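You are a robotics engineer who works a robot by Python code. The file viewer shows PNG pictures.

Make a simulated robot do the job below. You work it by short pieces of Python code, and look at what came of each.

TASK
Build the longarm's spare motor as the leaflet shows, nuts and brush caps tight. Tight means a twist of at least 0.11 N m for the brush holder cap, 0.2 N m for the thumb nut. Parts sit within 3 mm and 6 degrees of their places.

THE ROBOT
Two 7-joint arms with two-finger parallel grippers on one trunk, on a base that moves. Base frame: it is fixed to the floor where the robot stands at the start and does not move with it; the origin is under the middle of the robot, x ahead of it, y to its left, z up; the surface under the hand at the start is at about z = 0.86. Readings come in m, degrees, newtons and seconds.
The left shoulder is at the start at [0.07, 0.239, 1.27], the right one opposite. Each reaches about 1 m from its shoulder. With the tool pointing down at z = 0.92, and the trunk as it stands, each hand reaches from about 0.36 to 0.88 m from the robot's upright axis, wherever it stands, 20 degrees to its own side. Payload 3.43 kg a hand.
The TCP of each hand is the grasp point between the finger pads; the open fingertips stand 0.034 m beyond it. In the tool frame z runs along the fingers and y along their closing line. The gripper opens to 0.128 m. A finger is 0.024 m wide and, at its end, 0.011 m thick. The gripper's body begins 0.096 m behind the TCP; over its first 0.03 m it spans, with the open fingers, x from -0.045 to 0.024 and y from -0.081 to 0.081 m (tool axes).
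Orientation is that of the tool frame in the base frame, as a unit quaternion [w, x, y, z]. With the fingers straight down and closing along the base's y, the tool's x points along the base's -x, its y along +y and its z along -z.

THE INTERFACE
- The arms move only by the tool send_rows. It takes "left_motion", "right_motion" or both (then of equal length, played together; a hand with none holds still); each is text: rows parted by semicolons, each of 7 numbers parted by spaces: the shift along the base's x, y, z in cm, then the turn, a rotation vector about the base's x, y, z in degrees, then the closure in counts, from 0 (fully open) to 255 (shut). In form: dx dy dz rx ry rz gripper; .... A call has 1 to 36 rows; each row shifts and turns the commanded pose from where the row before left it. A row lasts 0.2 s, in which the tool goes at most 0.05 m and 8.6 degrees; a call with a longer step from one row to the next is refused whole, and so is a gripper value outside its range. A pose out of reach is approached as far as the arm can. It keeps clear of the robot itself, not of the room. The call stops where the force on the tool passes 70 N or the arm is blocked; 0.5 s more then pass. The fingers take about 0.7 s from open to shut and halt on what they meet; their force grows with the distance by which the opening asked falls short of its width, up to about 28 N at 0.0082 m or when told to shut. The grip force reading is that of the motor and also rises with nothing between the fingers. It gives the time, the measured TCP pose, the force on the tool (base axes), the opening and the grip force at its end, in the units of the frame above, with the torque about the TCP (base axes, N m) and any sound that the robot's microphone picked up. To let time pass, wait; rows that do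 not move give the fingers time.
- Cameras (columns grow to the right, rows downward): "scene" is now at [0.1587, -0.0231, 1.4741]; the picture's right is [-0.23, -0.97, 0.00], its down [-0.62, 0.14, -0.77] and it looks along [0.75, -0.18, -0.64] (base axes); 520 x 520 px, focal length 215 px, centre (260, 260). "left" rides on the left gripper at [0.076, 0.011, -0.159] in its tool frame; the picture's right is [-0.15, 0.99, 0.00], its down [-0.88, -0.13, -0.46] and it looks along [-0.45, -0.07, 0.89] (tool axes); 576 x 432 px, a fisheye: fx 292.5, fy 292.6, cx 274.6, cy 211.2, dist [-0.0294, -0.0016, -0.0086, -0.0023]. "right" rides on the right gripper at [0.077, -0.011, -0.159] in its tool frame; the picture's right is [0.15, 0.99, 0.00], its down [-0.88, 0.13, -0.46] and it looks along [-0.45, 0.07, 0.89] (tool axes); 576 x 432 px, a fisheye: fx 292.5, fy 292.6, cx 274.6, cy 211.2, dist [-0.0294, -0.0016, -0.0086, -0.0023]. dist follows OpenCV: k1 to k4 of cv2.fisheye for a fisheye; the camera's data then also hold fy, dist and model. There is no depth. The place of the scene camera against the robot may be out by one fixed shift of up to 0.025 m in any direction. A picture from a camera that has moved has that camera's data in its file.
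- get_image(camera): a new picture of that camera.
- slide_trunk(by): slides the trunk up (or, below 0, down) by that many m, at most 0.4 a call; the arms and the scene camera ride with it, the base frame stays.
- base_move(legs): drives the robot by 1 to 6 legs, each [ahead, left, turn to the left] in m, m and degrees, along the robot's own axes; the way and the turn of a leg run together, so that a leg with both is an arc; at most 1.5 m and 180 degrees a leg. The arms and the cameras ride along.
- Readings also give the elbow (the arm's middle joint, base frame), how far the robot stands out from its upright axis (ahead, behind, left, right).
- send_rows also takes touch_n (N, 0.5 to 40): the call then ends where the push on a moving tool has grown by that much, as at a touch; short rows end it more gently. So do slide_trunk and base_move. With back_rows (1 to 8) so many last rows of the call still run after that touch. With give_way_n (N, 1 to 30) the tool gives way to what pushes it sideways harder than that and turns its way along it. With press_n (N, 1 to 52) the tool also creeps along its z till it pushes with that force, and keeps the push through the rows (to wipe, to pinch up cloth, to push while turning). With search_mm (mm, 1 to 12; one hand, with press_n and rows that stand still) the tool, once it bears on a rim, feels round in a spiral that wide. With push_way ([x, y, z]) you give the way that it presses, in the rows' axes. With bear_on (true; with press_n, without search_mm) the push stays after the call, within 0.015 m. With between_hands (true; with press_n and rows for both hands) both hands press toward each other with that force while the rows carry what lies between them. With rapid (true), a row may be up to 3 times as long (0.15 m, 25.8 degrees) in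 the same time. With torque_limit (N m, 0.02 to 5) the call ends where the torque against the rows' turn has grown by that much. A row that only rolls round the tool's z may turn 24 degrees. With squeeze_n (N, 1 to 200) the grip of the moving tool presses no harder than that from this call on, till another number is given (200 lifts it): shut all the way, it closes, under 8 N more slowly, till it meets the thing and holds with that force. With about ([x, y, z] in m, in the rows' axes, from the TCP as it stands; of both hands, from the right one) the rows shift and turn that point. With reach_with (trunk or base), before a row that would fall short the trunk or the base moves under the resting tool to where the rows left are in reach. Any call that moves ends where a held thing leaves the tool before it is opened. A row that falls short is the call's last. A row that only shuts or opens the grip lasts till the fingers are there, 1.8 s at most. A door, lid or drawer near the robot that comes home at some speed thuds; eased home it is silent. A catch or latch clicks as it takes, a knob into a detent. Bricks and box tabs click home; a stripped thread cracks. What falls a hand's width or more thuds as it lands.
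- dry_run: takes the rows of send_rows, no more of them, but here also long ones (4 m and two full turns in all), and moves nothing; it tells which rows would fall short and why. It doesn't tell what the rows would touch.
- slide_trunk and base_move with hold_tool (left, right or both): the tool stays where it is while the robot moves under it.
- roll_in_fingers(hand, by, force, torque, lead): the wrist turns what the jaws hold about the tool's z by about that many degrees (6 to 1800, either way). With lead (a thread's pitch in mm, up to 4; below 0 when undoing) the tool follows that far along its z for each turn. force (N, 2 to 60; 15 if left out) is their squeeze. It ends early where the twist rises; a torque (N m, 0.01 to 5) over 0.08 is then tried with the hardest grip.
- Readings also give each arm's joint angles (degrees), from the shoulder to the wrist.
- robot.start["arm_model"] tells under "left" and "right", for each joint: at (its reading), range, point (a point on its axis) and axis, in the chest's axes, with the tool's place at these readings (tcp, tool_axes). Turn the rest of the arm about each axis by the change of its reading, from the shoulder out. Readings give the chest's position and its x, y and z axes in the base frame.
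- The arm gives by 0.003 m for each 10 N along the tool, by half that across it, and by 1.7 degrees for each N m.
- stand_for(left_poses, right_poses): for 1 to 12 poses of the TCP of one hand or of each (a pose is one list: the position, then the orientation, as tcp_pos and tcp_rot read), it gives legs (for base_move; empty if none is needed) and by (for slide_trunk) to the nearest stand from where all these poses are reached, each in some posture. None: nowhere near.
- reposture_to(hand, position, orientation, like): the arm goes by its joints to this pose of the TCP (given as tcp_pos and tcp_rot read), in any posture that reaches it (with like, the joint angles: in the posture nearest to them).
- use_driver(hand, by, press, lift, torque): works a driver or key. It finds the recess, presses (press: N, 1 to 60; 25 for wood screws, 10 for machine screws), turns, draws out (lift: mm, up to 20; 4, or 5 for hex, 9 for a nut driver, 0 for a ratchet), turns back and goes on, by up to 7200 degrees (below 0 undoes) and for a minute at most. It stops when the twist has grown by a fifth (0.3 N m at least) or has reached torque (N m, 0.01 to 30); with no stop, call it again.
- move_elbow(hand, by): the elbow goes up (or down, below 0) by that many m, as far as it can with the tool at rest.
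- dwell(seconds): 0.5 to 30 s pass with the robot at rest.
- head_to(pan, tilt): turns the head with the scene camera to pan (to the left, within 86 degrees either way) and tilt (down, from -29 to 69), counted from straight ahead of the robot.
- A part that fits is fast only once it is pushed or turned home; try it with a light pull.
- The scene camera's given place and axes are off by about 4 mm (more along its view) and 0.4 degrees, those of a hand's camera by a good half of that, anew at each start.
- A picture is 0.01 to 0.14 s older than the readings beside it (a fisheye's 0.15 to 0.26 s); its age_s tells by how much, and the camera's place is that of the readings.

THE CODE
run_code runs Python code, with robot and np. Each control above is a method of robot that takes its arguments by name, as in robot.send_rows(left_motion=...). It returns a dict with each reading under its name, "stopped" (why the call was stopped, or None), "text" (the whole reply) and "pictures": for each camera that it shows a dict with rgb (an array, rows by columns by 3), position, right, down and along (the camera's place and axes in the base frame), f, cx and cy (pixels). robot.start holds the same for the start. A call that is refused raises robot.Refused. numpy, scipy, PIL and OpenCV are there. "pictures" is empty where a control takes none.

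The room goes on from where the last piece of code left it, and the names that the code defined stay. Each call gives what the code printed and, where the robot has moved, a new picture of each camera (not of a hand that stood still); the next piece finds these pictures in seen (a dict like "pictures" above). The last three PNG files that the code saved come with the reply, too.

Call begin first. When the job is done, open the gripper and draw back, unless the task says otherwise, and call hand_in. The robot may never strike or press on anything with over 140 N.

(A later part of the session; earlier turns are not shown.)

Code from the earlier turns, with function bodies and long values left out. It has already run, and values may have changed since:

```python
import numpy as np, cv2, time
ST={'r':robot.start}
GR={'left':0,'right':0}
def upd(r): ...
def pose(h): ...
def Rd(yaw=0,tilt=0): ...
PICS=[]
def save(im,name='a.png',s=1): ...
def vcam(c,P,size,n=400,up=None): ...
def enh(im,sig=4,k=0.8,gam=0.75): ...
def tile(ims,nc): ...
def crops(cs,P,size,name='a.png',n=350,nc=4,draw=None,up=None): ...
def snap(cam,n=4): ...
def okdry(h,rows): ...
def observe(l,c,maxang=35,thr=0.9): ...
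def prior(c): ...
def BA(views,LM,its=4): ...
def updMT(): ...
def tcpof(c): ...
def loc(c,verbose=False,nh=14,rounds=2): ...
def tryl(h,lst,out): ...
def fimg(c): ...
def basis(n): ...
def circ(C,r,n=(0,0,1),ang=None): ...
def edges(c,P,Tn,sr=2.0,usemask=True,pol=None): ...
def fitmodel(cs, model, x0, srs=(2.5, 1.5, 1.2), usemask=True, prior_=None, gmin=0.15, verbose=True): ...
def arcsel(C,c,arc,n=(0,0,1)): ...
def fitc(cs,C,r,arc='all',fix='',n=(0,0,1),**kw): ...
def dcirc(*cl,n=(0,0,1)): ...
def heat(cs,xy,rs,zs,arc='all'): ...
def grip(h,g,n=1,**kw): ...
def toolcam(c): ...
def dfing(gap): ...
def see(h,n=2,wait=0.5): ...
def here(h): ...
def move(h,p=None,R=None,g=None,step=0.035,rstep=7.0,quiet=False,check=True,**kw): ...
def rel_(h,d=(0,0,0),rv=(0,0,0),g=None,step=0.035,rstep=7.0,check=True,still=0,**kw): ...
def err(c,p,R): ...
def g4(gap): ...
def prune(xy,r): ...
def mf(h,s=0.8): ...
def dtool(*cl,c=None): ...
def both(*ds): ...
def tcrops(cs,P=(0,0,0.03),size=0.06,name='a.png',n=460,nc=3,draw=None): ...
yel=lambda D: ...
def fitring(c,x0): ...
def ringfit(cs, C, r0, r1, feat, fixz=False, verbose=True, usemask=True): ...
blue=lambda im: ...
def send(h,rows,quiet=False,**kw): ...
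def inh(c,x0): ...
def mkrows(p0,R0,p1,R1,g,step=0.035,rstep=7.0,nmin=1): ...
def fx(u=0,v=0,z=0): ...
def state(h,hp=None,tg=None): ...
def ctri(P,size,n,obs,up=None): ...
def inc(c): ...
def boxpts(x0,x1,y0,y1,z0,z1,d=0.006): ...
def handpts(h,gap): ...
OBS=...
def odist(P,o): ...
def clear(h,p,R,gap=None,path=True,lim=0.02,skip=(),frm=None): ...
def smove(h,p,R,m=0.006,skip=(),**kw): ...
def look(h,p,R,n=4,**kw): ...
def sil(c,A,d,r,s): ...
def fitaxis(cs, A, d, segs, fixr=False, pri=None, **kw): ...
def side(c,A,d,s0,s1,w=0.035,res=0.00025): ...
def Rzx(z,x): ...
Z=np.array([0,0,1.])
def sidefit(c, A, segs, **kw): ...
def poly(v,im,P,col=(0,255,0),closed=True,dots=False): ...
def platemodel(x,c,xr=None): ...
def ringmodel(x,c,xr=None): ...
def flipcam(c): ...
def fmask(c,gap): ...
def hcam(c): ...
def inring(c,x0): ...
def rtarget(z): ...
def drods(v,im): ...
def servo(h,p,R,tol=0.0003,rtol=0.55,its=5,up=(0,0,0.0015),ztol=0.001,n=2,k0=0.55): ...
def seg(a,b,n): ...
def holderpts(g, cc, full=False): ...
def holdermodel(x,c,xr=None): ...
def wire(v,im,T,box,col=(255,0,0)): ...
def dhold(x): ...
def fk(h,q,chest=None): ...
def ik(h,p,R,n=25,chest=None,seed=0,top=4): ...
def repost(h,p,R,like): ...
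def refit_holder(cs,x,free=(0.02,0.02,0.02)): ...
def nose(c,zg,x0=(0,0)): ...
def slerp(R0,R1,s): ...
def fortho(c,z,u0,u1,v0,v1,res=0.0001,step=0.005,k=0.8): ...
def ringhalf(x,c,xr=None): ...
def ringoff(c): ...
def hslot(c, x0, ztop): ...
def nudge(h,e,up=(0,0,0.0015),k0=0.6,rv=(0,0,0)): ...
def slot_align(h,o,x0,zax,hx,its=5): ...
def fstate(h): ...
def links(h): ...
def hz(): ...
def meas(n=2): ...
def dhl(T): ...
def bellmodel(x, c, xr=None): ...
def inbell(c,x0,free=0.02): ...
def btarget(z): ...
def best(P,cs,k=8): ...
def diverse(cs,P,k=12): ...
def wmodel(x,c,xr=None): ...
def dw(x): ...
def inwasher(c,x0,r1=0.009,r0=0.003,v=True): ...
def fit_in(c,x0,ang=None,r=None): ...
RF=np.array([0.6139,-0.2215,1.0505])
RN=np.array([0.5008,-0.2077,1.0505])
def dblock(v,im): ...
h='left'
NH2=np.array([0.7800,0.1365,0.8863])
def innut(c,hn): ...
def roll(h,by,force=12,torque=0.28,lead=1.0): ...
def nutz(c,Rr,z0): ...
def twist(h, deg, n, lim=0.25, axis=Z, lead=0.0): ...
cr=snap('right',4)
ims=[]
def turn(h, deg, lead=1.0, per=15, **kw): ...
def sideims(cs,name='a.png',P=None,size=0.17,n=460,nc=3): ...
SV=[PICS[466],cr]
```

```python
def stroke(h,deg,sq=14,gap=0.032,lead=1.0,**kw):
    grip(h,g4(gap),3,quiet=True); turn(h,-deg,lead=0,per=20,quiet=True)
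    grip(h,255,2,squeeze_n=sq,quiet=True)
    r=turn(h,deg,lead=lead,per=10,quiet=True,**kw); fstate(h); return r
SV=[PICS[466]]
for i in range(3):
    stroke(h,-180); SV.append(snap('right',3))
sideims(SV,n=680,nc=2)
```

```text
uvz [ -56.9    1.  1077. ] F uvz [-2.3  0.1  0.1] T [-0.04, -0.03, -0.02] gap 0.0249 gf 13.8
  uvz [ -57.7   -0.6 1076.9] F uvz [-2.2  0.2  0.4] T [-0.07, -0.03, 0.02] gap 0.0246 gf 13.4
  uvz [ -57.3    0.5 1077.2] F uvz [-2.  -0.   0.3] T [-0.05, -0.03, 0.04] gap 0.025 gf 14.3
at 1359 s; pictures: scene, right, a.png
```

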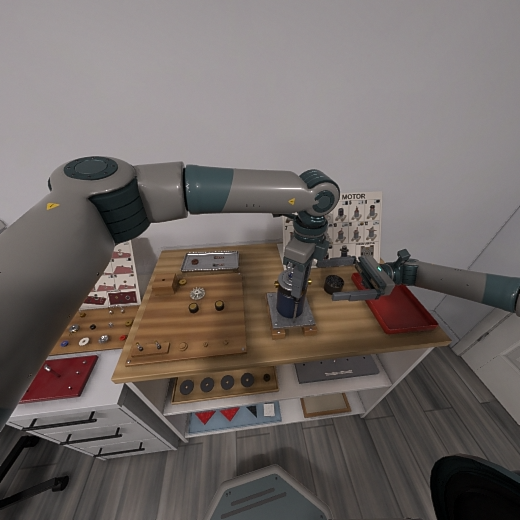

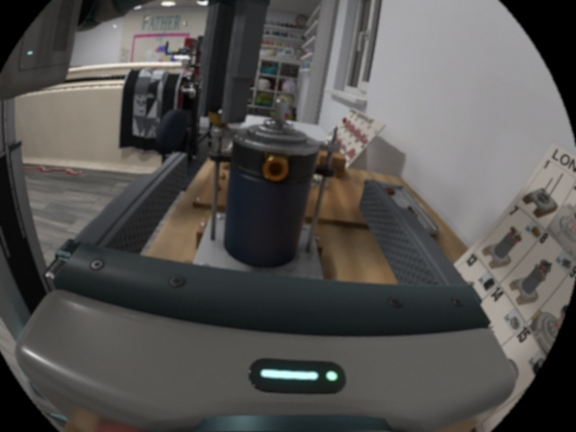

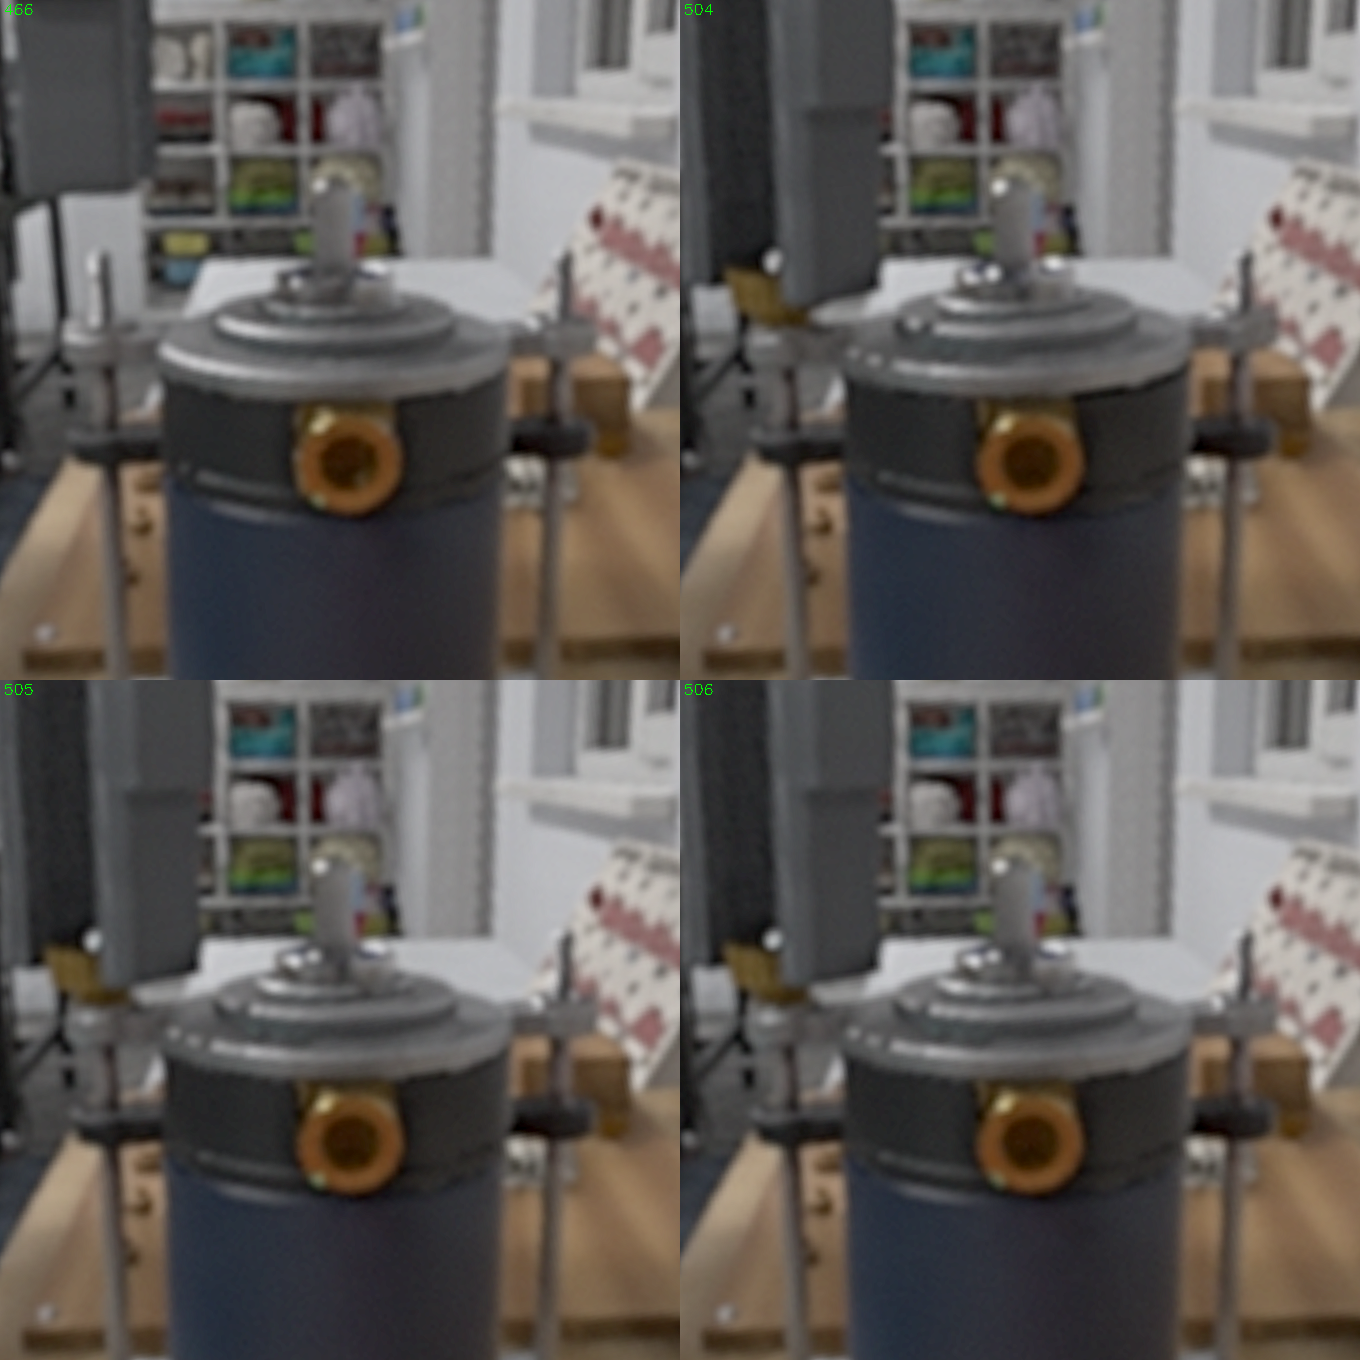

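```python
turn(h,180,per=10); fstate(h); SV=[PICS[466],PICS[506],snap('right',4)]
grip(h,g4(0.032),3)
rel_(h,(0,0,0.045),step=0.008)
move(h,None,Rd(83))
c=see(h,3); SV.append(snap('right',4))
sideims(SV,n=680,nc=2)
crops([c],fx(0,0,1.04),0.16,'b.png',n=800)
```

```text
left t=1363.1 p=[ 0.5007 -0.2068  1.0767] F=[-2.8  1.4 -0.2] T=[-0.04 -0.04  0.03] gap=0.0250 gf=13.8 stop=None
  uvz [ -57.     0.7 1076.7] F uvz [-2.4  1.9  0.2] T [-0.02, 0.01, 0.02] gap 0.025 gf 13.8
left t=1365.6 p=[ 0.502  -0.2087  1.0767] F=[ 0.6 -0.6  0.8] T=[ 0.01  0.01 -0.02] gap=0.0328 gf=0.0 stop=None
left t=1367.3 p=[ 0.5012 -0.2078  1.1219] F=[-1.2  0.6 -0.6] T=[ 0.02  0.01 -0.01] gap=0.0328 gf=0.1 stop=None
left t=1369.4 p=[ 0.5013 -0.2074  1.1219] F=[-0.4  0.6 -0.5] T=[-0.01 -0.02  0.01] gap=0.0328 gf=0.0 stop=None
at 1370 s; pictures: scene, right, left, a.png, b.png
```

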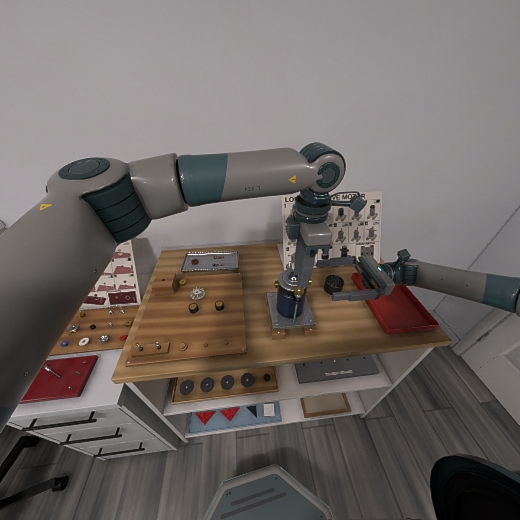

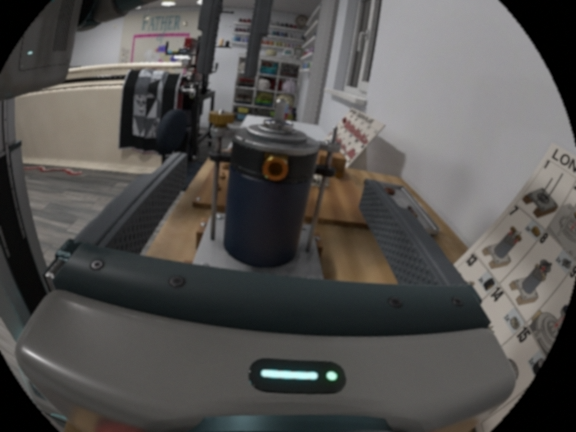

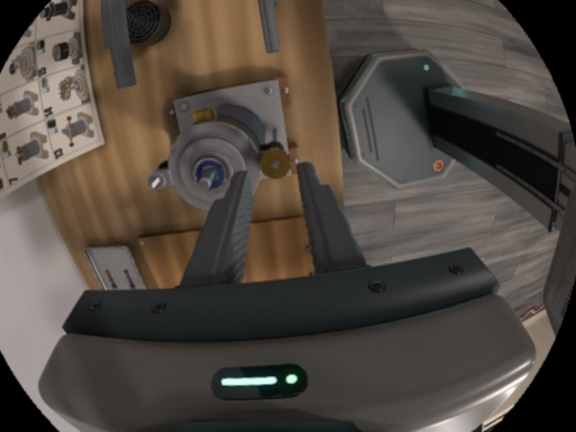

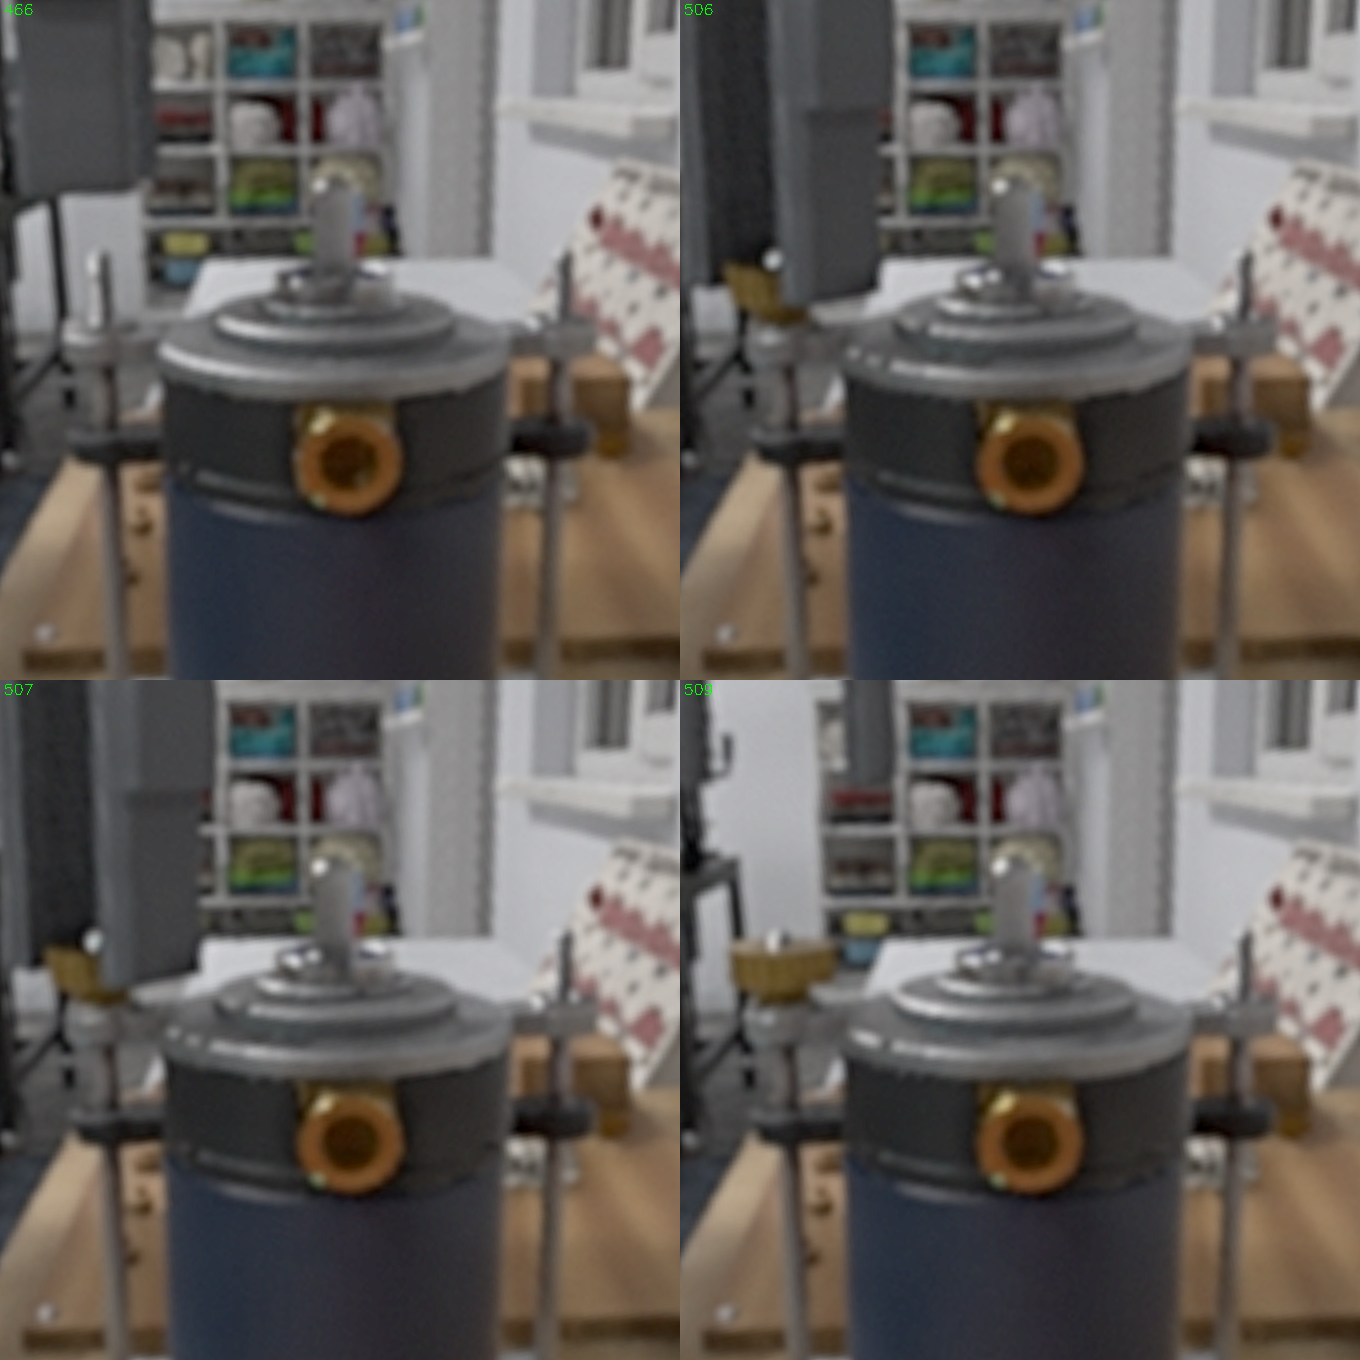

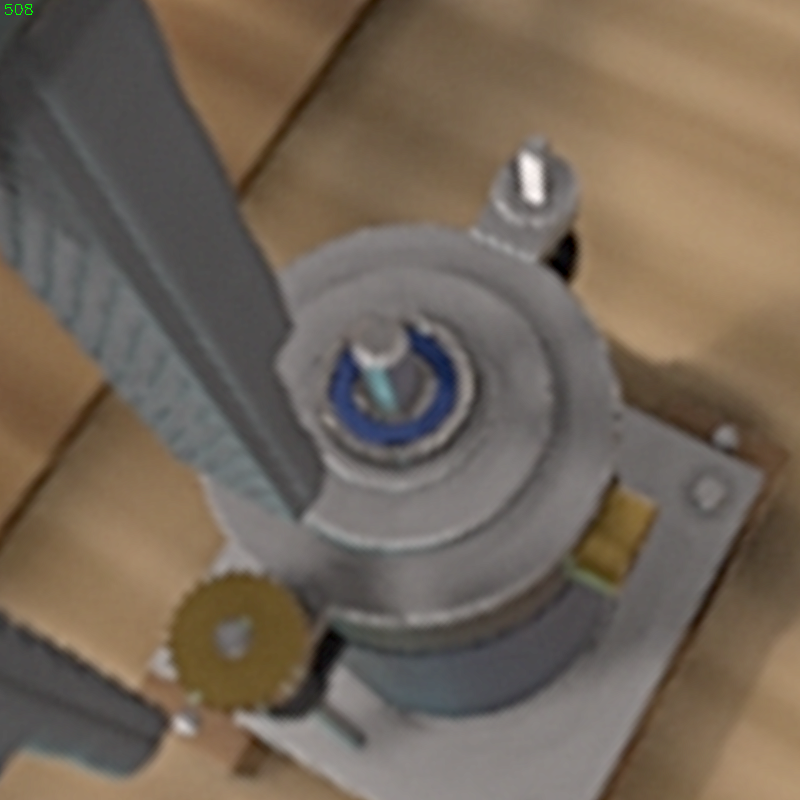

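```python
OBS['nutN']=('c',RN[:2].copy(),0.0135,1.03,1.051)
smove(h,np.array([0.60,0.0,1.12]),Rd(83))
smove(h,np.array([NH2[0],NH2[1],0.975]),Rd(83))
c0=see(h,3)
smove(h,np.array([NH2[0],NH2[1],0.928]),Rd(83),step=0.012,m=0.002)
c=servo(h,np.array([NH2[0],NH2[1],0.926]),Rd(83),tol=0.0005,rtol=0.4,its=4)
x=fitc([c0,c],NH2,0.003,fix='z',usemask=False)
assert np.linalg.norm(x[:2]-NH2[:2])<0.001
r=move(h,np.array([NH2[0],NH2[1],0.9118]),Rd(83),step=0.002,touch_n=3)
r=grip(h,255,2,squeeze_n=12)
c1=state(h)
p,R=tcpof(c1); zt=(R.T@(np.array([p[0],p[1],0.8862])-p))[2]; print(zt)
hn=np.array([0,0,zt,0.003]); innut(c1,hn)
r=rel_(h,(0,0,0.006),step=0.002)
send(h,[[0,-0.3,0,0,0,0,255],[0,0.3,0.5,0,0,0,255],[0,0,-0.5,0,0,0,255]])
c2=state(h); a,b=innut(c2,hn)
tcrops([c,c1,c2],size=0.05,draw=dcirc(a,b))
```

```text
left t=1372.1 p=[ 0.5986 -0.0009  1.1209] F=[-0.1 -0.1  0. ] T=[ 0.03  0.01 -0.03] gap=0.0328 gf=0.1 stop=None
left t=1374.7 p=[0.781  0.138  0.9738] F=[-0.3 -0.6 -0.8] T=[ 0.    0.01 -0.01] gap=0.0328 gf=0.1 stop=None
left t=1377.0 p=[0.781  0.1359 0.928 ] F=[0.2 0.6 0. ] T=[-0.01  0.02 -0.02] gap=0.0328 gf=0.0 stop=None
  servo 511 24 [-0.92  0.19 -2.28] [-0.1  -0.04 -0.15]
  servo 512 29 [-0.14 -0.21 -0.57] [-0.12  0.01 -0.13]
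fit [779.93 136.55 886.3    2.84] n 137 / 144 med 0.13
left t=1381.3 p=[0.7801 0.1359 0.9118] F=[ 0.1  0.  -0.3] T=[-0.02  0.03 -0.01] gap=0.0328 gf=0.1 stop=None
left t=1382.4 p=[0.7804 0.1355 0.9116] F=[-0.2  0.7  0.5] T=[ 0.02 -0.02  0.01] gap=0.0244 gf=10.4 stop=None
state 513 p=[780.33 135.92 911.81] rd=[780.4 135.5 911.6] F=[0.  0.1 0.3] T=[0.0, 0.0, 0.01] gap=0.0244
0.02561074517513129
fit [-0.06 -0.05 25.61  3.11] n 40 / 48 med 0.19
fit [-0.52  0.01 25.61 12.93] n 45 / 50 med 0.2
left t=1384.3 p=[0.7812 0.1358 0.9168] F=[-0.2  0.3 -0.2] T=[-0.01  0.    0.04] gap=0.0244 gf=10.1 stop=None
left t=1385.4 p=[0.7801 0.1362 0.9167] F=[-0.2 -0.3 -0.4] T=[ 0.    0.02 -0.01] gap=0.0244 gf=10.2 stop=None
state 514 p=[780.04 136.47 916.34] rd=[779.9 136.4 916.6] F=[-0.2 -0.3 -0.4] T=[0.01, 0.0, -0.01] gap=0.0244
fit [-0.12  0.33 25.61  3.12] n 44 / 48 med 0.15
fit [-0.49 -0.09 25.61 12.84] n 39 / 50 med 0.25
at 1386 s; pictures: scene, right, left, a.png
```

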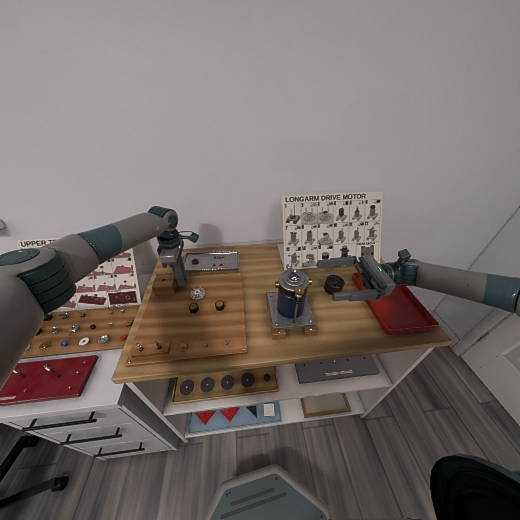

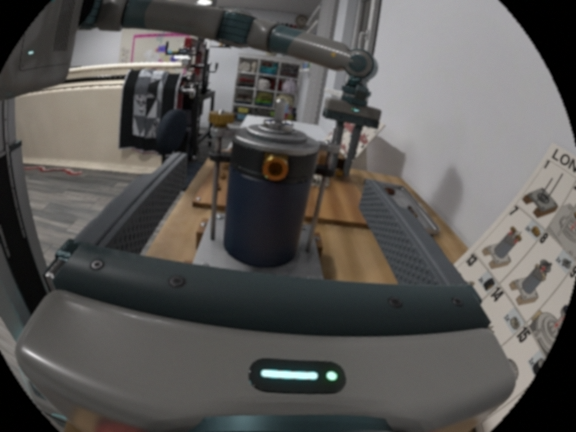

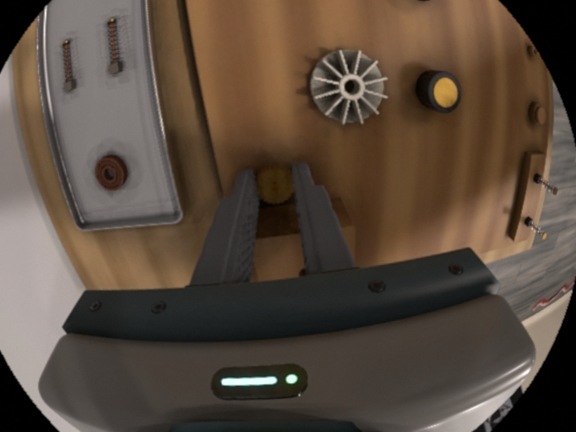

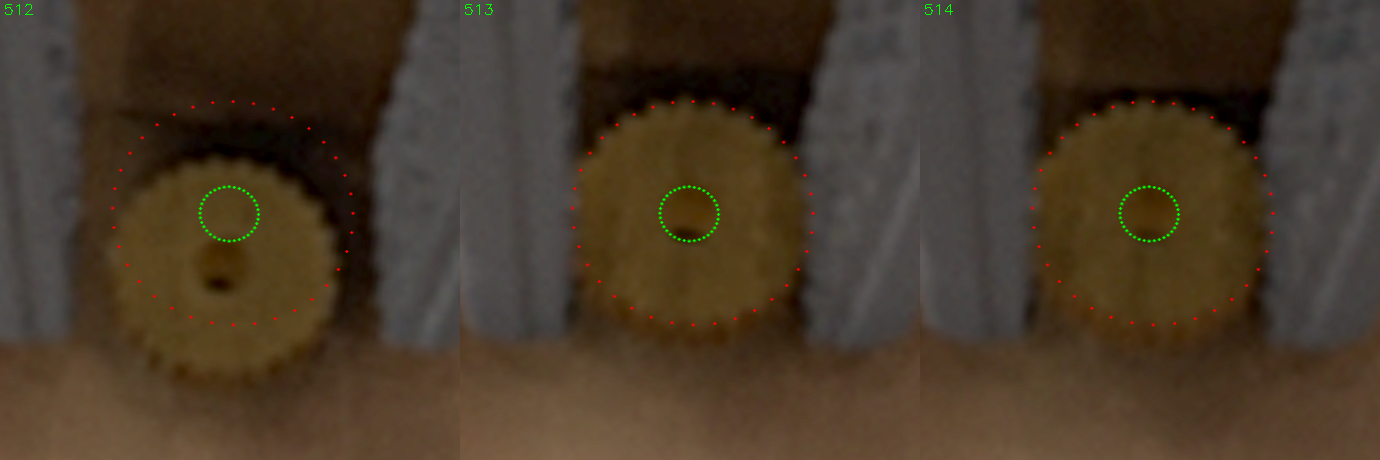

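```python
hn=np.array([-0.0003,0,0.0256,0.003]); hnb=hn+[0,0,0.0142,0]
rel_(h,(-0.001,-0.006,0.055),step=0.010)
smove(h,np.array([0.65,-0.12,1.12]),Rd(83),step=0.016)
tg=RF+[0,0,0.003]-Rd(83)@hnb[:3]
smove(h,tg+[0,0,0.02],Rd(83),step=0.012)
c0=see(h,3,0.8); print(c0['nloc'],err(c0,tg,Rd(83))); a,b=innut(c0,hn)
move(h,tg+[0,0,0.002],Rd(83),step=0.005)
c=servo(h,tg,Rd(83),tol=0.00035,rtol=0.45,its=5,n=3,k0=0.45)
print(ST['r']['left_joint angles'])
r=rel_(h,(0,0,-0.018),step=0.001,touch_n=3)
c1=state(h,hnb,RF); innut(c1,hn)
crops([c0,c,c1],RF,0.05,'a.png',n=460)
sideims([snap('right',4)],'b.png',n=700)
```

```text
left t=1387.9 p=[0.7797 0.1307 0.9724] F=[-0.4  0.8 -1.2] T=[-0.01  0.   -0.01] gap=0.0244 gf=10.4 stop=None
left t=1392.8 p=[ 0.6486 -0.119   1.1193] F=[ 0.6  0.1 -0.6] T=[ 0.01 -0.01 -0.05] gap=0.0244 gf=10.9 stop=None
left t=1395.7 p=[ 0.6155 -0.2224  1.1138] F=[-0.5  0.2  0. ] T=[ 0.    0.04 -0.02] gap=0.0244 gf=10.7 stop=None
184 (array([-0.0003,  0.0009, -0.0211]), array([ 0.2416,  0.3462, -0.1009]))
fit [-0.95 -0.42 25.6   2.35] n 47 / 48 med 0.16
fit [-0.29  0.01 25.6  12.27] n 39 / 50 med 0.12
left t=1398.1 p=[ 0.6138 -0.224   1.0959] F=[-0.1  0.1 -0.7] T=[ 0.03 -0.01  0.  ] gap=0.0244 gf=10.4 stop=None
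  servo 516 161 [ 0.34  0.85 -2.1 ] [-0.07 -0.18 -0.17]
  servo 517 161 [-0.16  0.57 -0.68] [ 0.01 -0.21 -0.15]
  servo 518 159 [-0.2  -0.48 -0.45] [ 0.09 -0.3  -0.11]
  servo 519 159 [-0.57  0.11  0.25] [-0.01 -0.18 -0.13]
  servo 520 151 [0.01 0.05 0.41] [-0.01 -0.19 -0.13]
[96.4, -16.0, -89.6, 55.0, -84.2, 92.2, -25.7]
left t=1407.3 p=[ 0.6144 -0.2204  1.0786] F=[0.5 0.1 1.6] T=[-0.05 -0.02  0.02] gap=0.0244 gf=10.2 stop=stopped in row 16 (left hand): the force on the tool changed by as much as was asked; the commanded pose n
state 521 p=[ 613.78 -221.76 1078.87] rd=[ 614.4 -220.4 1078.6] F=[ 1.2 -0.1  0.7] T=[-0.01, -0.04, -0.01] gap=0.0244 part-tgt=[ -0.21   0.03 -11.43]
fit [-0.21  0.08 25.6   1.85] n 48 / 48 med 0.11
fit [-0.15 -0.12 25.6  12.29] n 43 / 50 med 0.16
at 1408 s; pictures: scene, right, left, a.png, b.png
```

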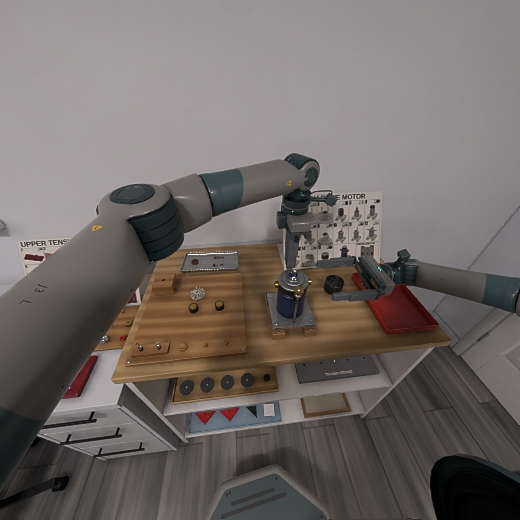

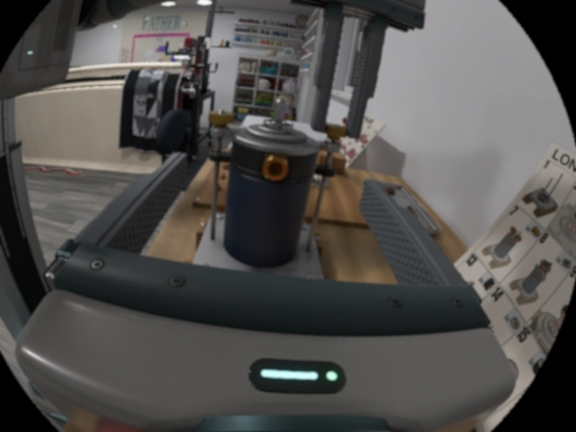

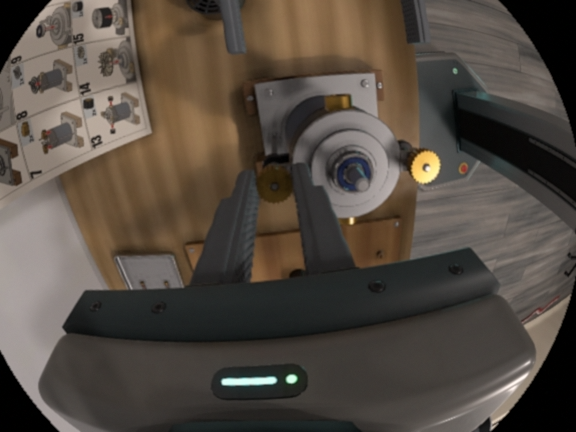

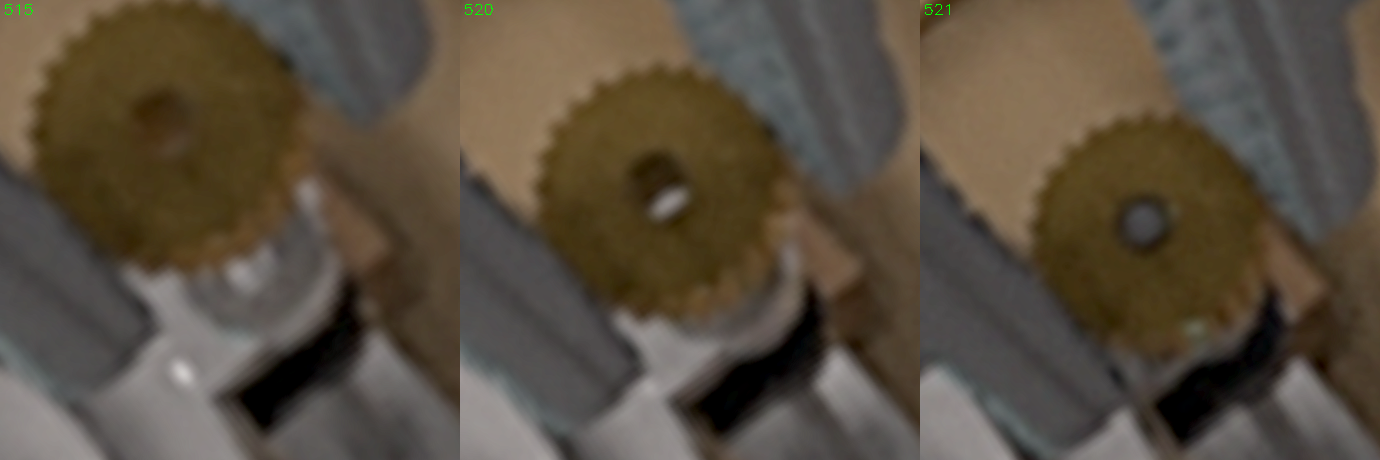

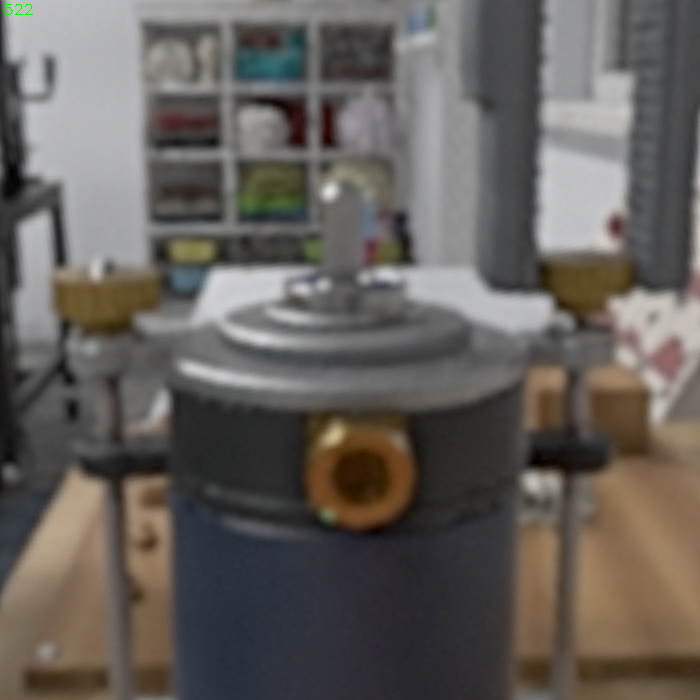

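```python
r=send(h,[[0,0,0,0,0,-10,255]]*10,press_n=3,torque_limit=0.15); fstate(h)
SV=[snap('right',2)]; TOT=100
for i in range(6):
    r=stroke(h,180,sq=14,torque_limit=0.12); TOT+=180
    if r['stopped']: print(r['stopped']); break
    if i%2==1: SV.append(snap('right',3))
c=state(h); nutz(c,RF,1.050)
sideims(SV,n=680,nc=2)
```

```text
left t=1410.8 p=[ 0.6143 -0.2202  1.0782] F=[-2.2 -0.3  2.4] T=[-0.04  0.02  0.07] gap=0.0244 gf=10.3 stop=None
  uvz [  57.4    1.3 1078.2] F uvz [-1.8  0.7  3. ] T [0.05, 0.01, 0.0] gap 0.0244 gf 9.8
  uvz [  57.1   -0.2 1077.5] F uvz [ 0.3  0.4 -2.2] T [0.0, -0.04, 0.01] gap 0.0247 gf 13.5
  uvz [  57.1    0.8 1078.3] F uvz [ 3.7 -0.9 -0.1] T [-0.14, -0.06, 0.03] gap 0.0247 gf 13.5
  uvz [  58.9    0.6 1079.3] F uvz [ 3.8 -0.9  0.9] T [-0.03, -0.06, 0.03] gap 0.0248 gf 13.8
  uvz [  56.5   -0.  1076.9] F uvz [ 4.3 -0.6  1.1] T [-0.05, -0.05, -0.02] gap 0.0244 gf 14.3
  uvz [  56.5   -0.4 1078. ] F uvz [ 3.8 -0.8  0.9] T [-0.06, -0.06, 0.03] gap 0.0247 gf 13.0
  uvz [  57.    -0.5 1077.8] F uvz [ 4.6 -0.8 -0.2] T [-0.06, -0.08, 0.06] gap 0.0245 gf 13.6
state 527 p=[ 614.08 -221.56 1077.24] rd=[ 613.7 -221.9 1077.8] F=[ 4.1 -0.9  0.3] T=[-0.05, -0.1, 0.04] gap=0.0245
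fit [ 613.9  -221.5  1049.17   12.4 ] n 50 / 72 med 0.2
at 1473 s; pictures: scene, right, left, a.png
```

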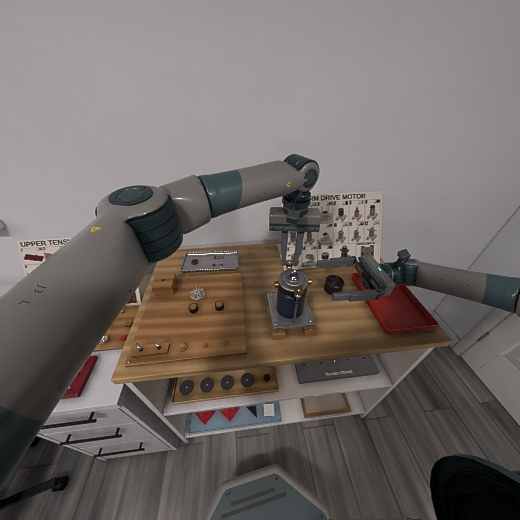

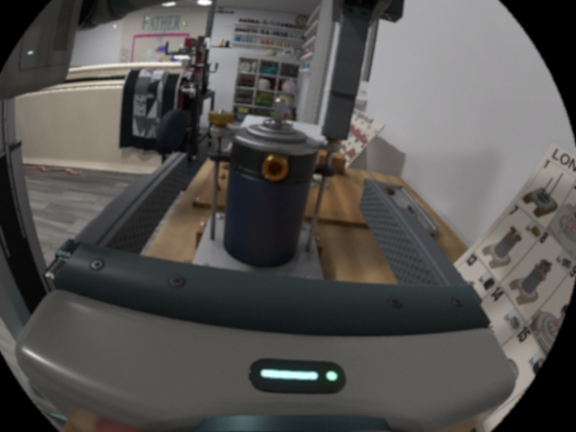

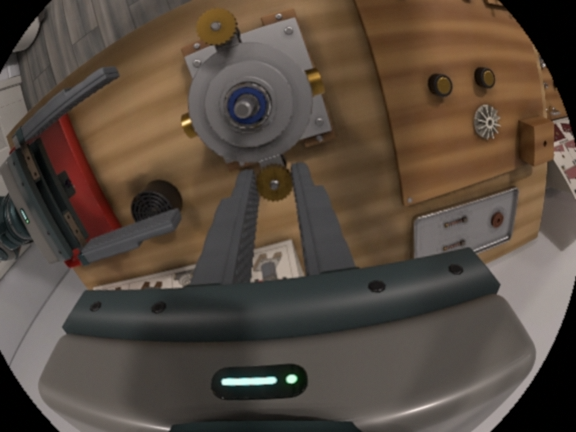

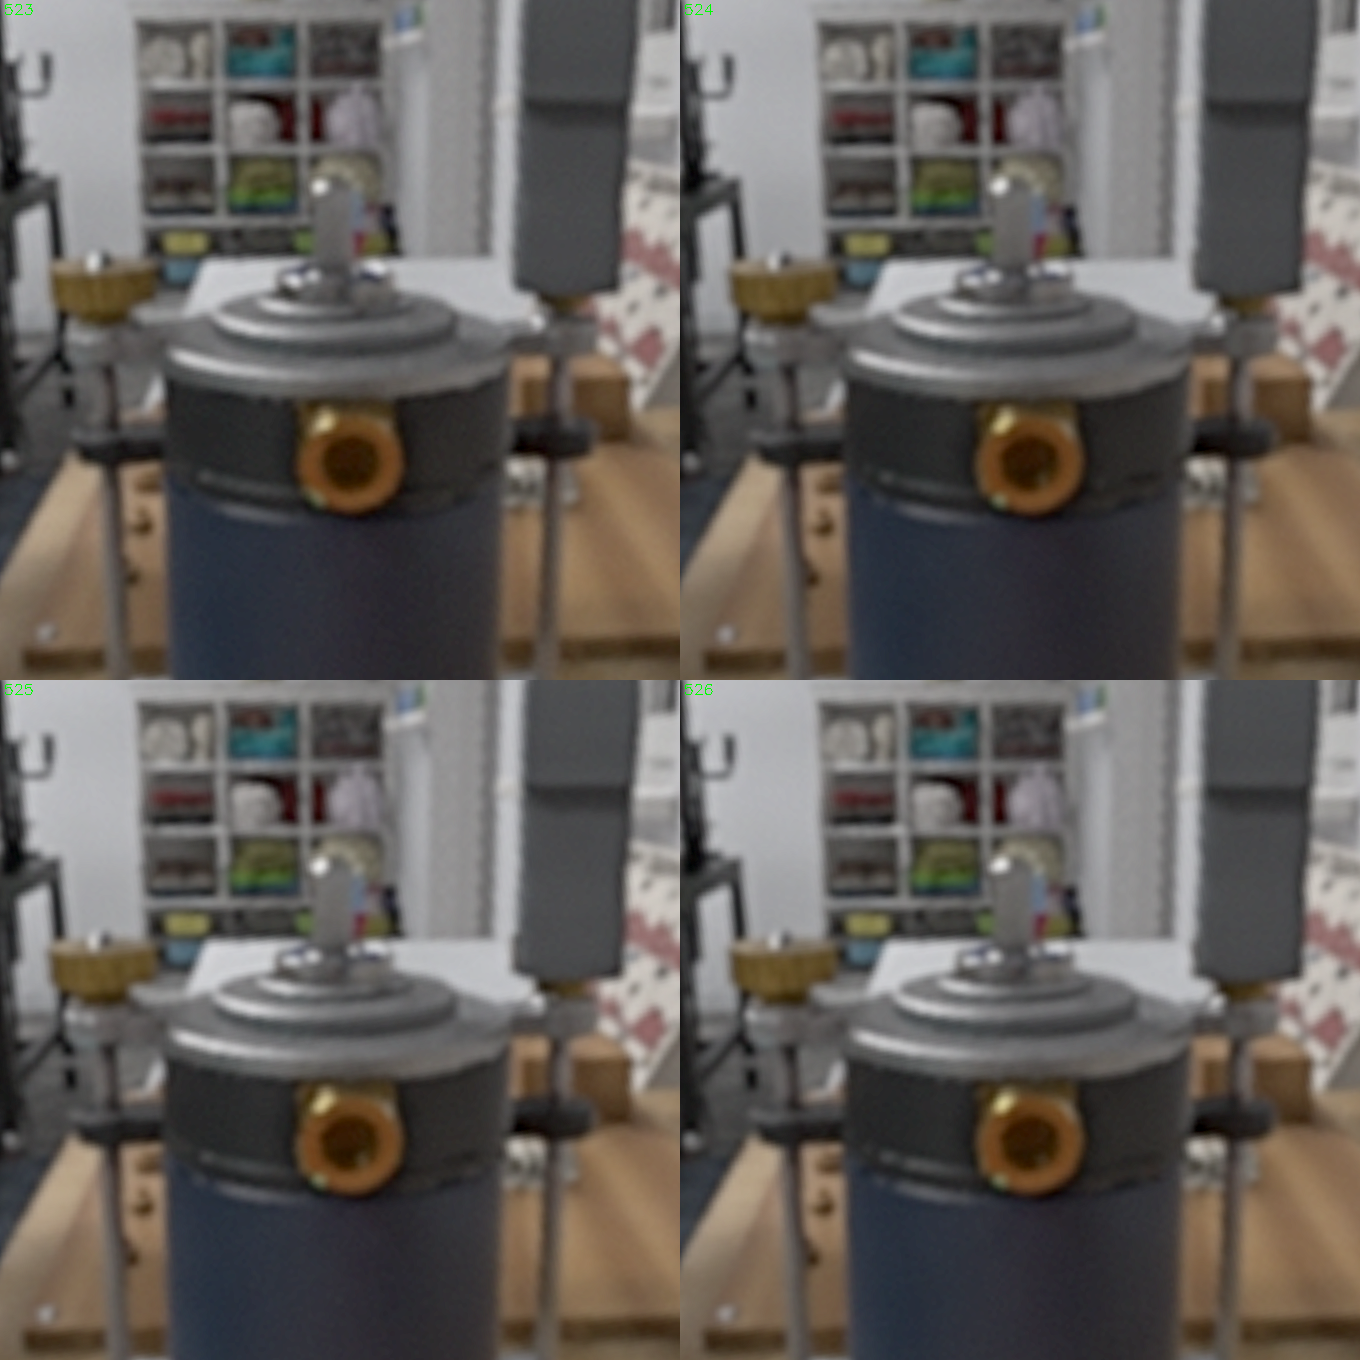

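```python
grip(h,g4(0.032),3,quiet=True)
nudge(h,[0.0006,0,-0.0008]); c=state(h)
SV=[]
for i in range(3):
    r=stroke(h,180,sq=16,torque_limit=0.08); TOT+=180
    SV.append(snap('right',3)); print(r['left_joint angles'][6])
    if r['stopped']: print(r['stopped']); break
c=state(h); nutz(c,RF,1.049)
sideims([PICS[526]]+SV,n=680,nc=2)
```

```text
state 528 p=[ 614.09 -221.09 1076.93] rd=[ 614.1 -221.2 1077.5] F=[-0.1 -0.2  0.2] T=[0.0, 0.0, 0.01] gap=0.0317
  uvz [  56.7    0.1 1075.8] F uvz [ 0.8  0.2 -0.3] T [0.01, -0.02, 0.01] gap 0.0245 gf 13.9
-125.2
left t=1494.0 p=[ 0.614  -0.2207  1.0782] F=[ 1.1 -1.   1.5] T=[-0.04 -0.04 -0.07] gap=0.0245 gf=16.7 stop=stopped in row 4 (left hand): the torque grew by the amount asked; the commanded pose is now the measur
  uvz [  57.1    0.8 1078.2] F uvz [1.2 0.2 0.6] T [-0.08, -0.02, -0.04] gap 0.0245 gf 16.6
23.7
stopped in row 4 (left hand): the torque grew by the amount asked; the commanded pose is now the measured one
state 531 p=[ 613.73 -221.36 1078.6 ] rd=[ 614.  -220.7 1078.2] F=[ 1.5 -0.2  0.4] T=[-0.03, -0.05, 0.0] gap=0.0245
fit [ 613.9  -221.5  1049.13   12.52] n 61 / 72 med 0.21
at 1496 s; pictures: scene, right, left, a.png
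```

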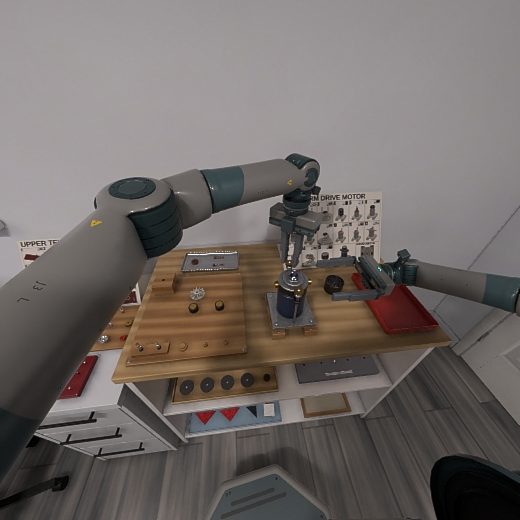

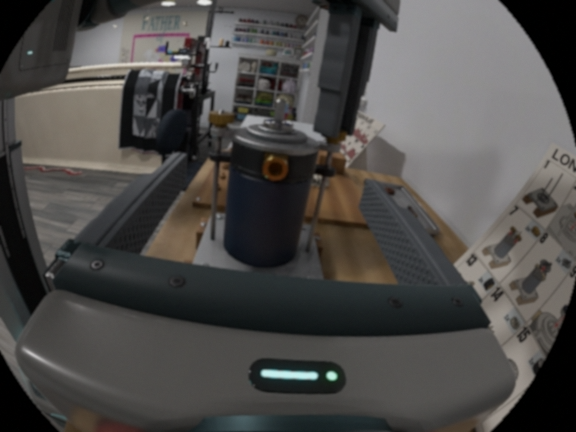

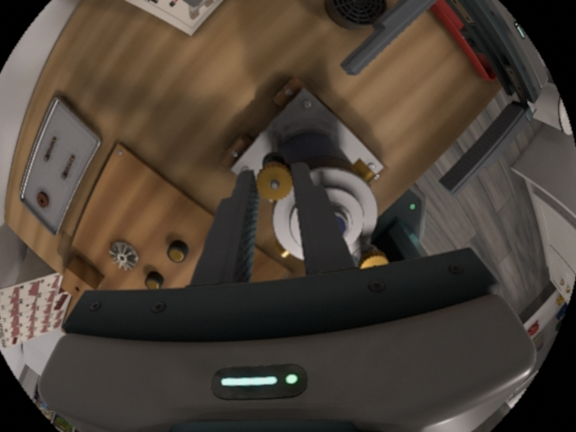

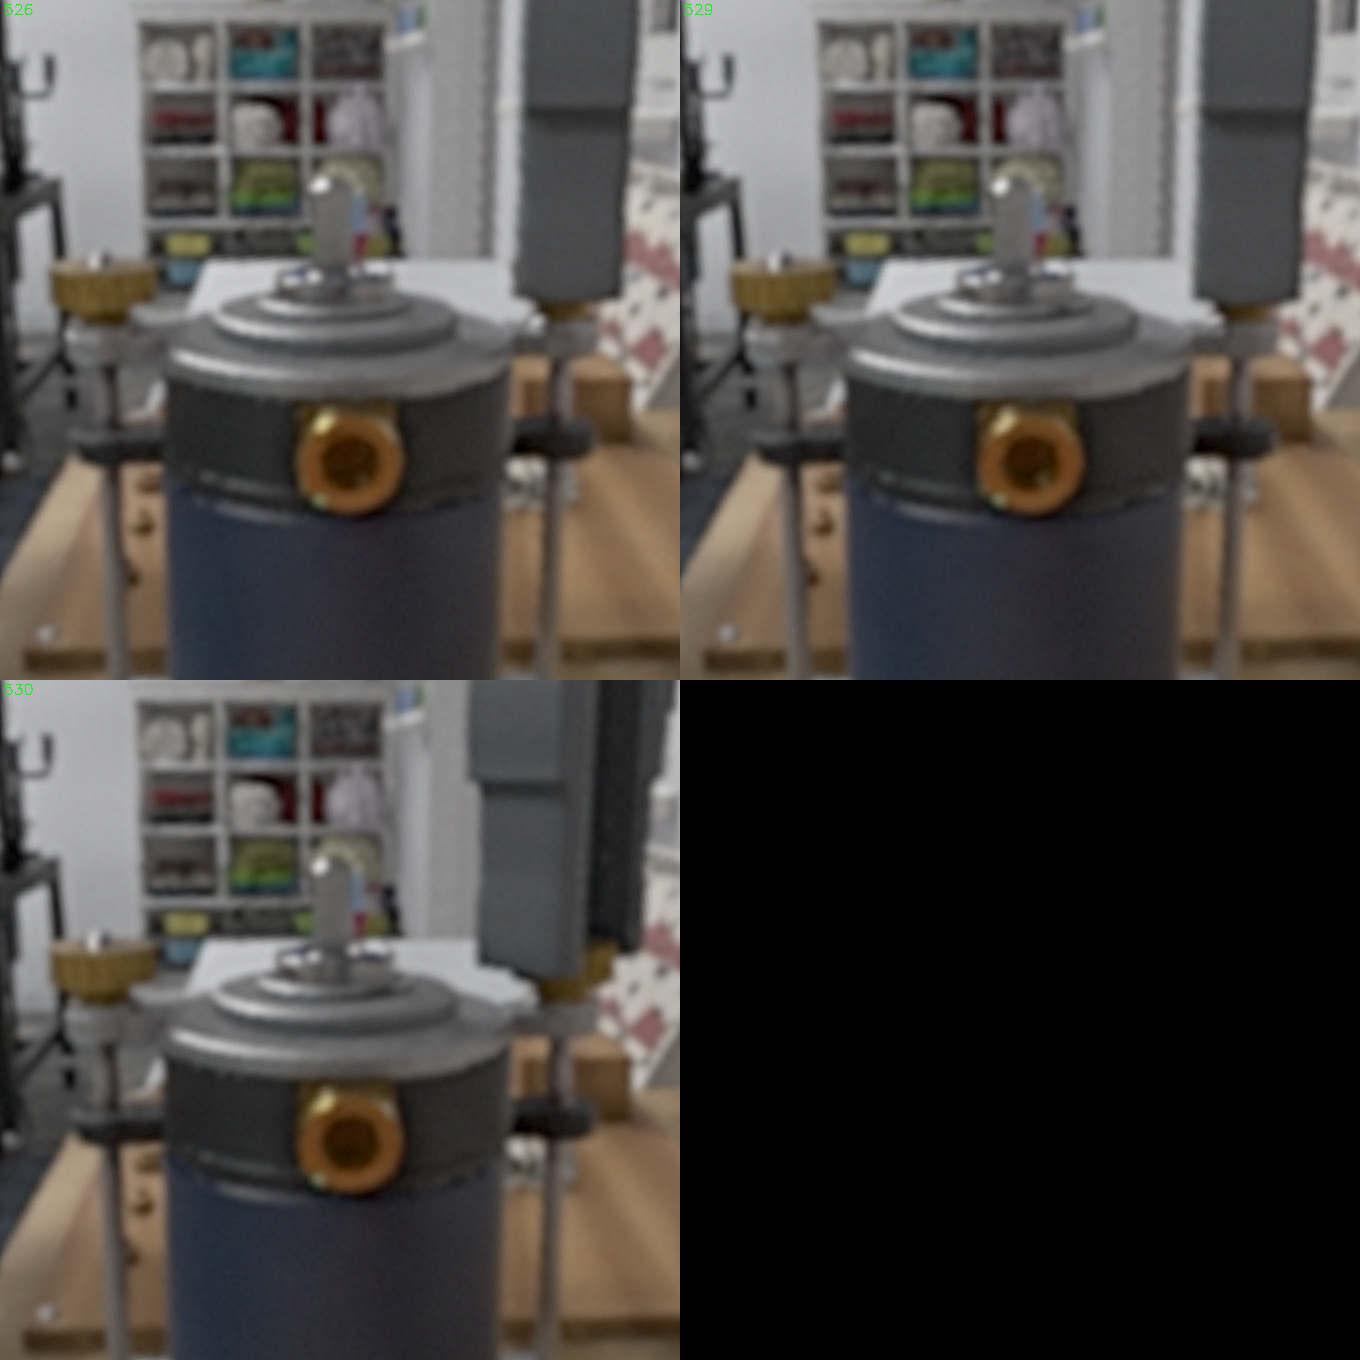

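```python
def twist(h,deg,n,lim=0.25,lead=1.0,avg=2):
    a=pose(h)[1][:,2]
    if abs(a[2])>0.99: a=np.array([0,0,np.sign(a[2])])
    for i in range(n):
        r=send(h,[list(a*lead*deg/360/10/2)+list(a*deg/2)+[GR[h]]]*2,quiet=True)
        Ts=[r[h+'_torque']]+[upd(robot.dwell(seconds=0.5))[h+'_torque'] for k in range(avg-1)]
        r=ST['r']; T=np.mean(Ts,0); F=np.array(r[h+'_force'])
        print('   ',i,'T',round(float(-T@a),3),'F',F,'q7',r[h+'_joint angles'][6],'gap',r[h+'_finger_gap'],'z',r[h+'_tcp_pos'])
        if -T@a>lim: return True
    return False
twist(h,12,12,lim=0.10)
sideims([PICS[466],snap('right',4)],n=680,nc=2)
```

```text
0 T 0.05 F [ 2.4 -0.8 -0.4] q7 12.2 gap 0.0245 z [0.614, -0.2207, 1.0782]
    1 T 0.07 F [ 2.  -0.2  0.9] q7 0.0 gap 0.0245 z [0.614, -0.2207, 1.0782]
    2 T 0.075 F [ 1.8 -0.8  0.2] q7 -11.9 gap 0.0245 z [0.6141, -0.2207, 1.0782]
    3 T 0.095 F [0.9 0.  0.5] q7 -23.6 gap 0.0245 z [0.6141, -0.2206, 1.0781]
    4 T 0.095 F [ 2.  -0.5  0.9] q7 -35.7 gap 0.0245 z [0.6142, -0.2207, 1.0781]
    5 T 0.095 F [ 1.5 -0.7  0.7] q7 -47.4 gap 0.0245 z [0.6142, -0.2207, 1.0781]
    6 T 0.095 F [ 0.7 -0.8  0.1] q7 -59.4 gap 0.0245 z [0.6143, -0.2207, 1.0781]
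    7 T 0.095 F [ 0.7 -0.8 -0.6] q7 -71.4 gap 0.0245 z [0.6142, -0.2208, 1.078]
    8 T 0.075 F [ 0.7 -0.4  0.3] q7 -83.3 gap 0.0245 z [0.6143, -0.2209, 1.078]
    9 T 0.125 F [ 0.   0.5 -0.6] q7 -95.3 gap 0.0245 z [0.6143, -0.2209, 1.078]
at 1510 s; pictures: scene, right, left, a.png
```

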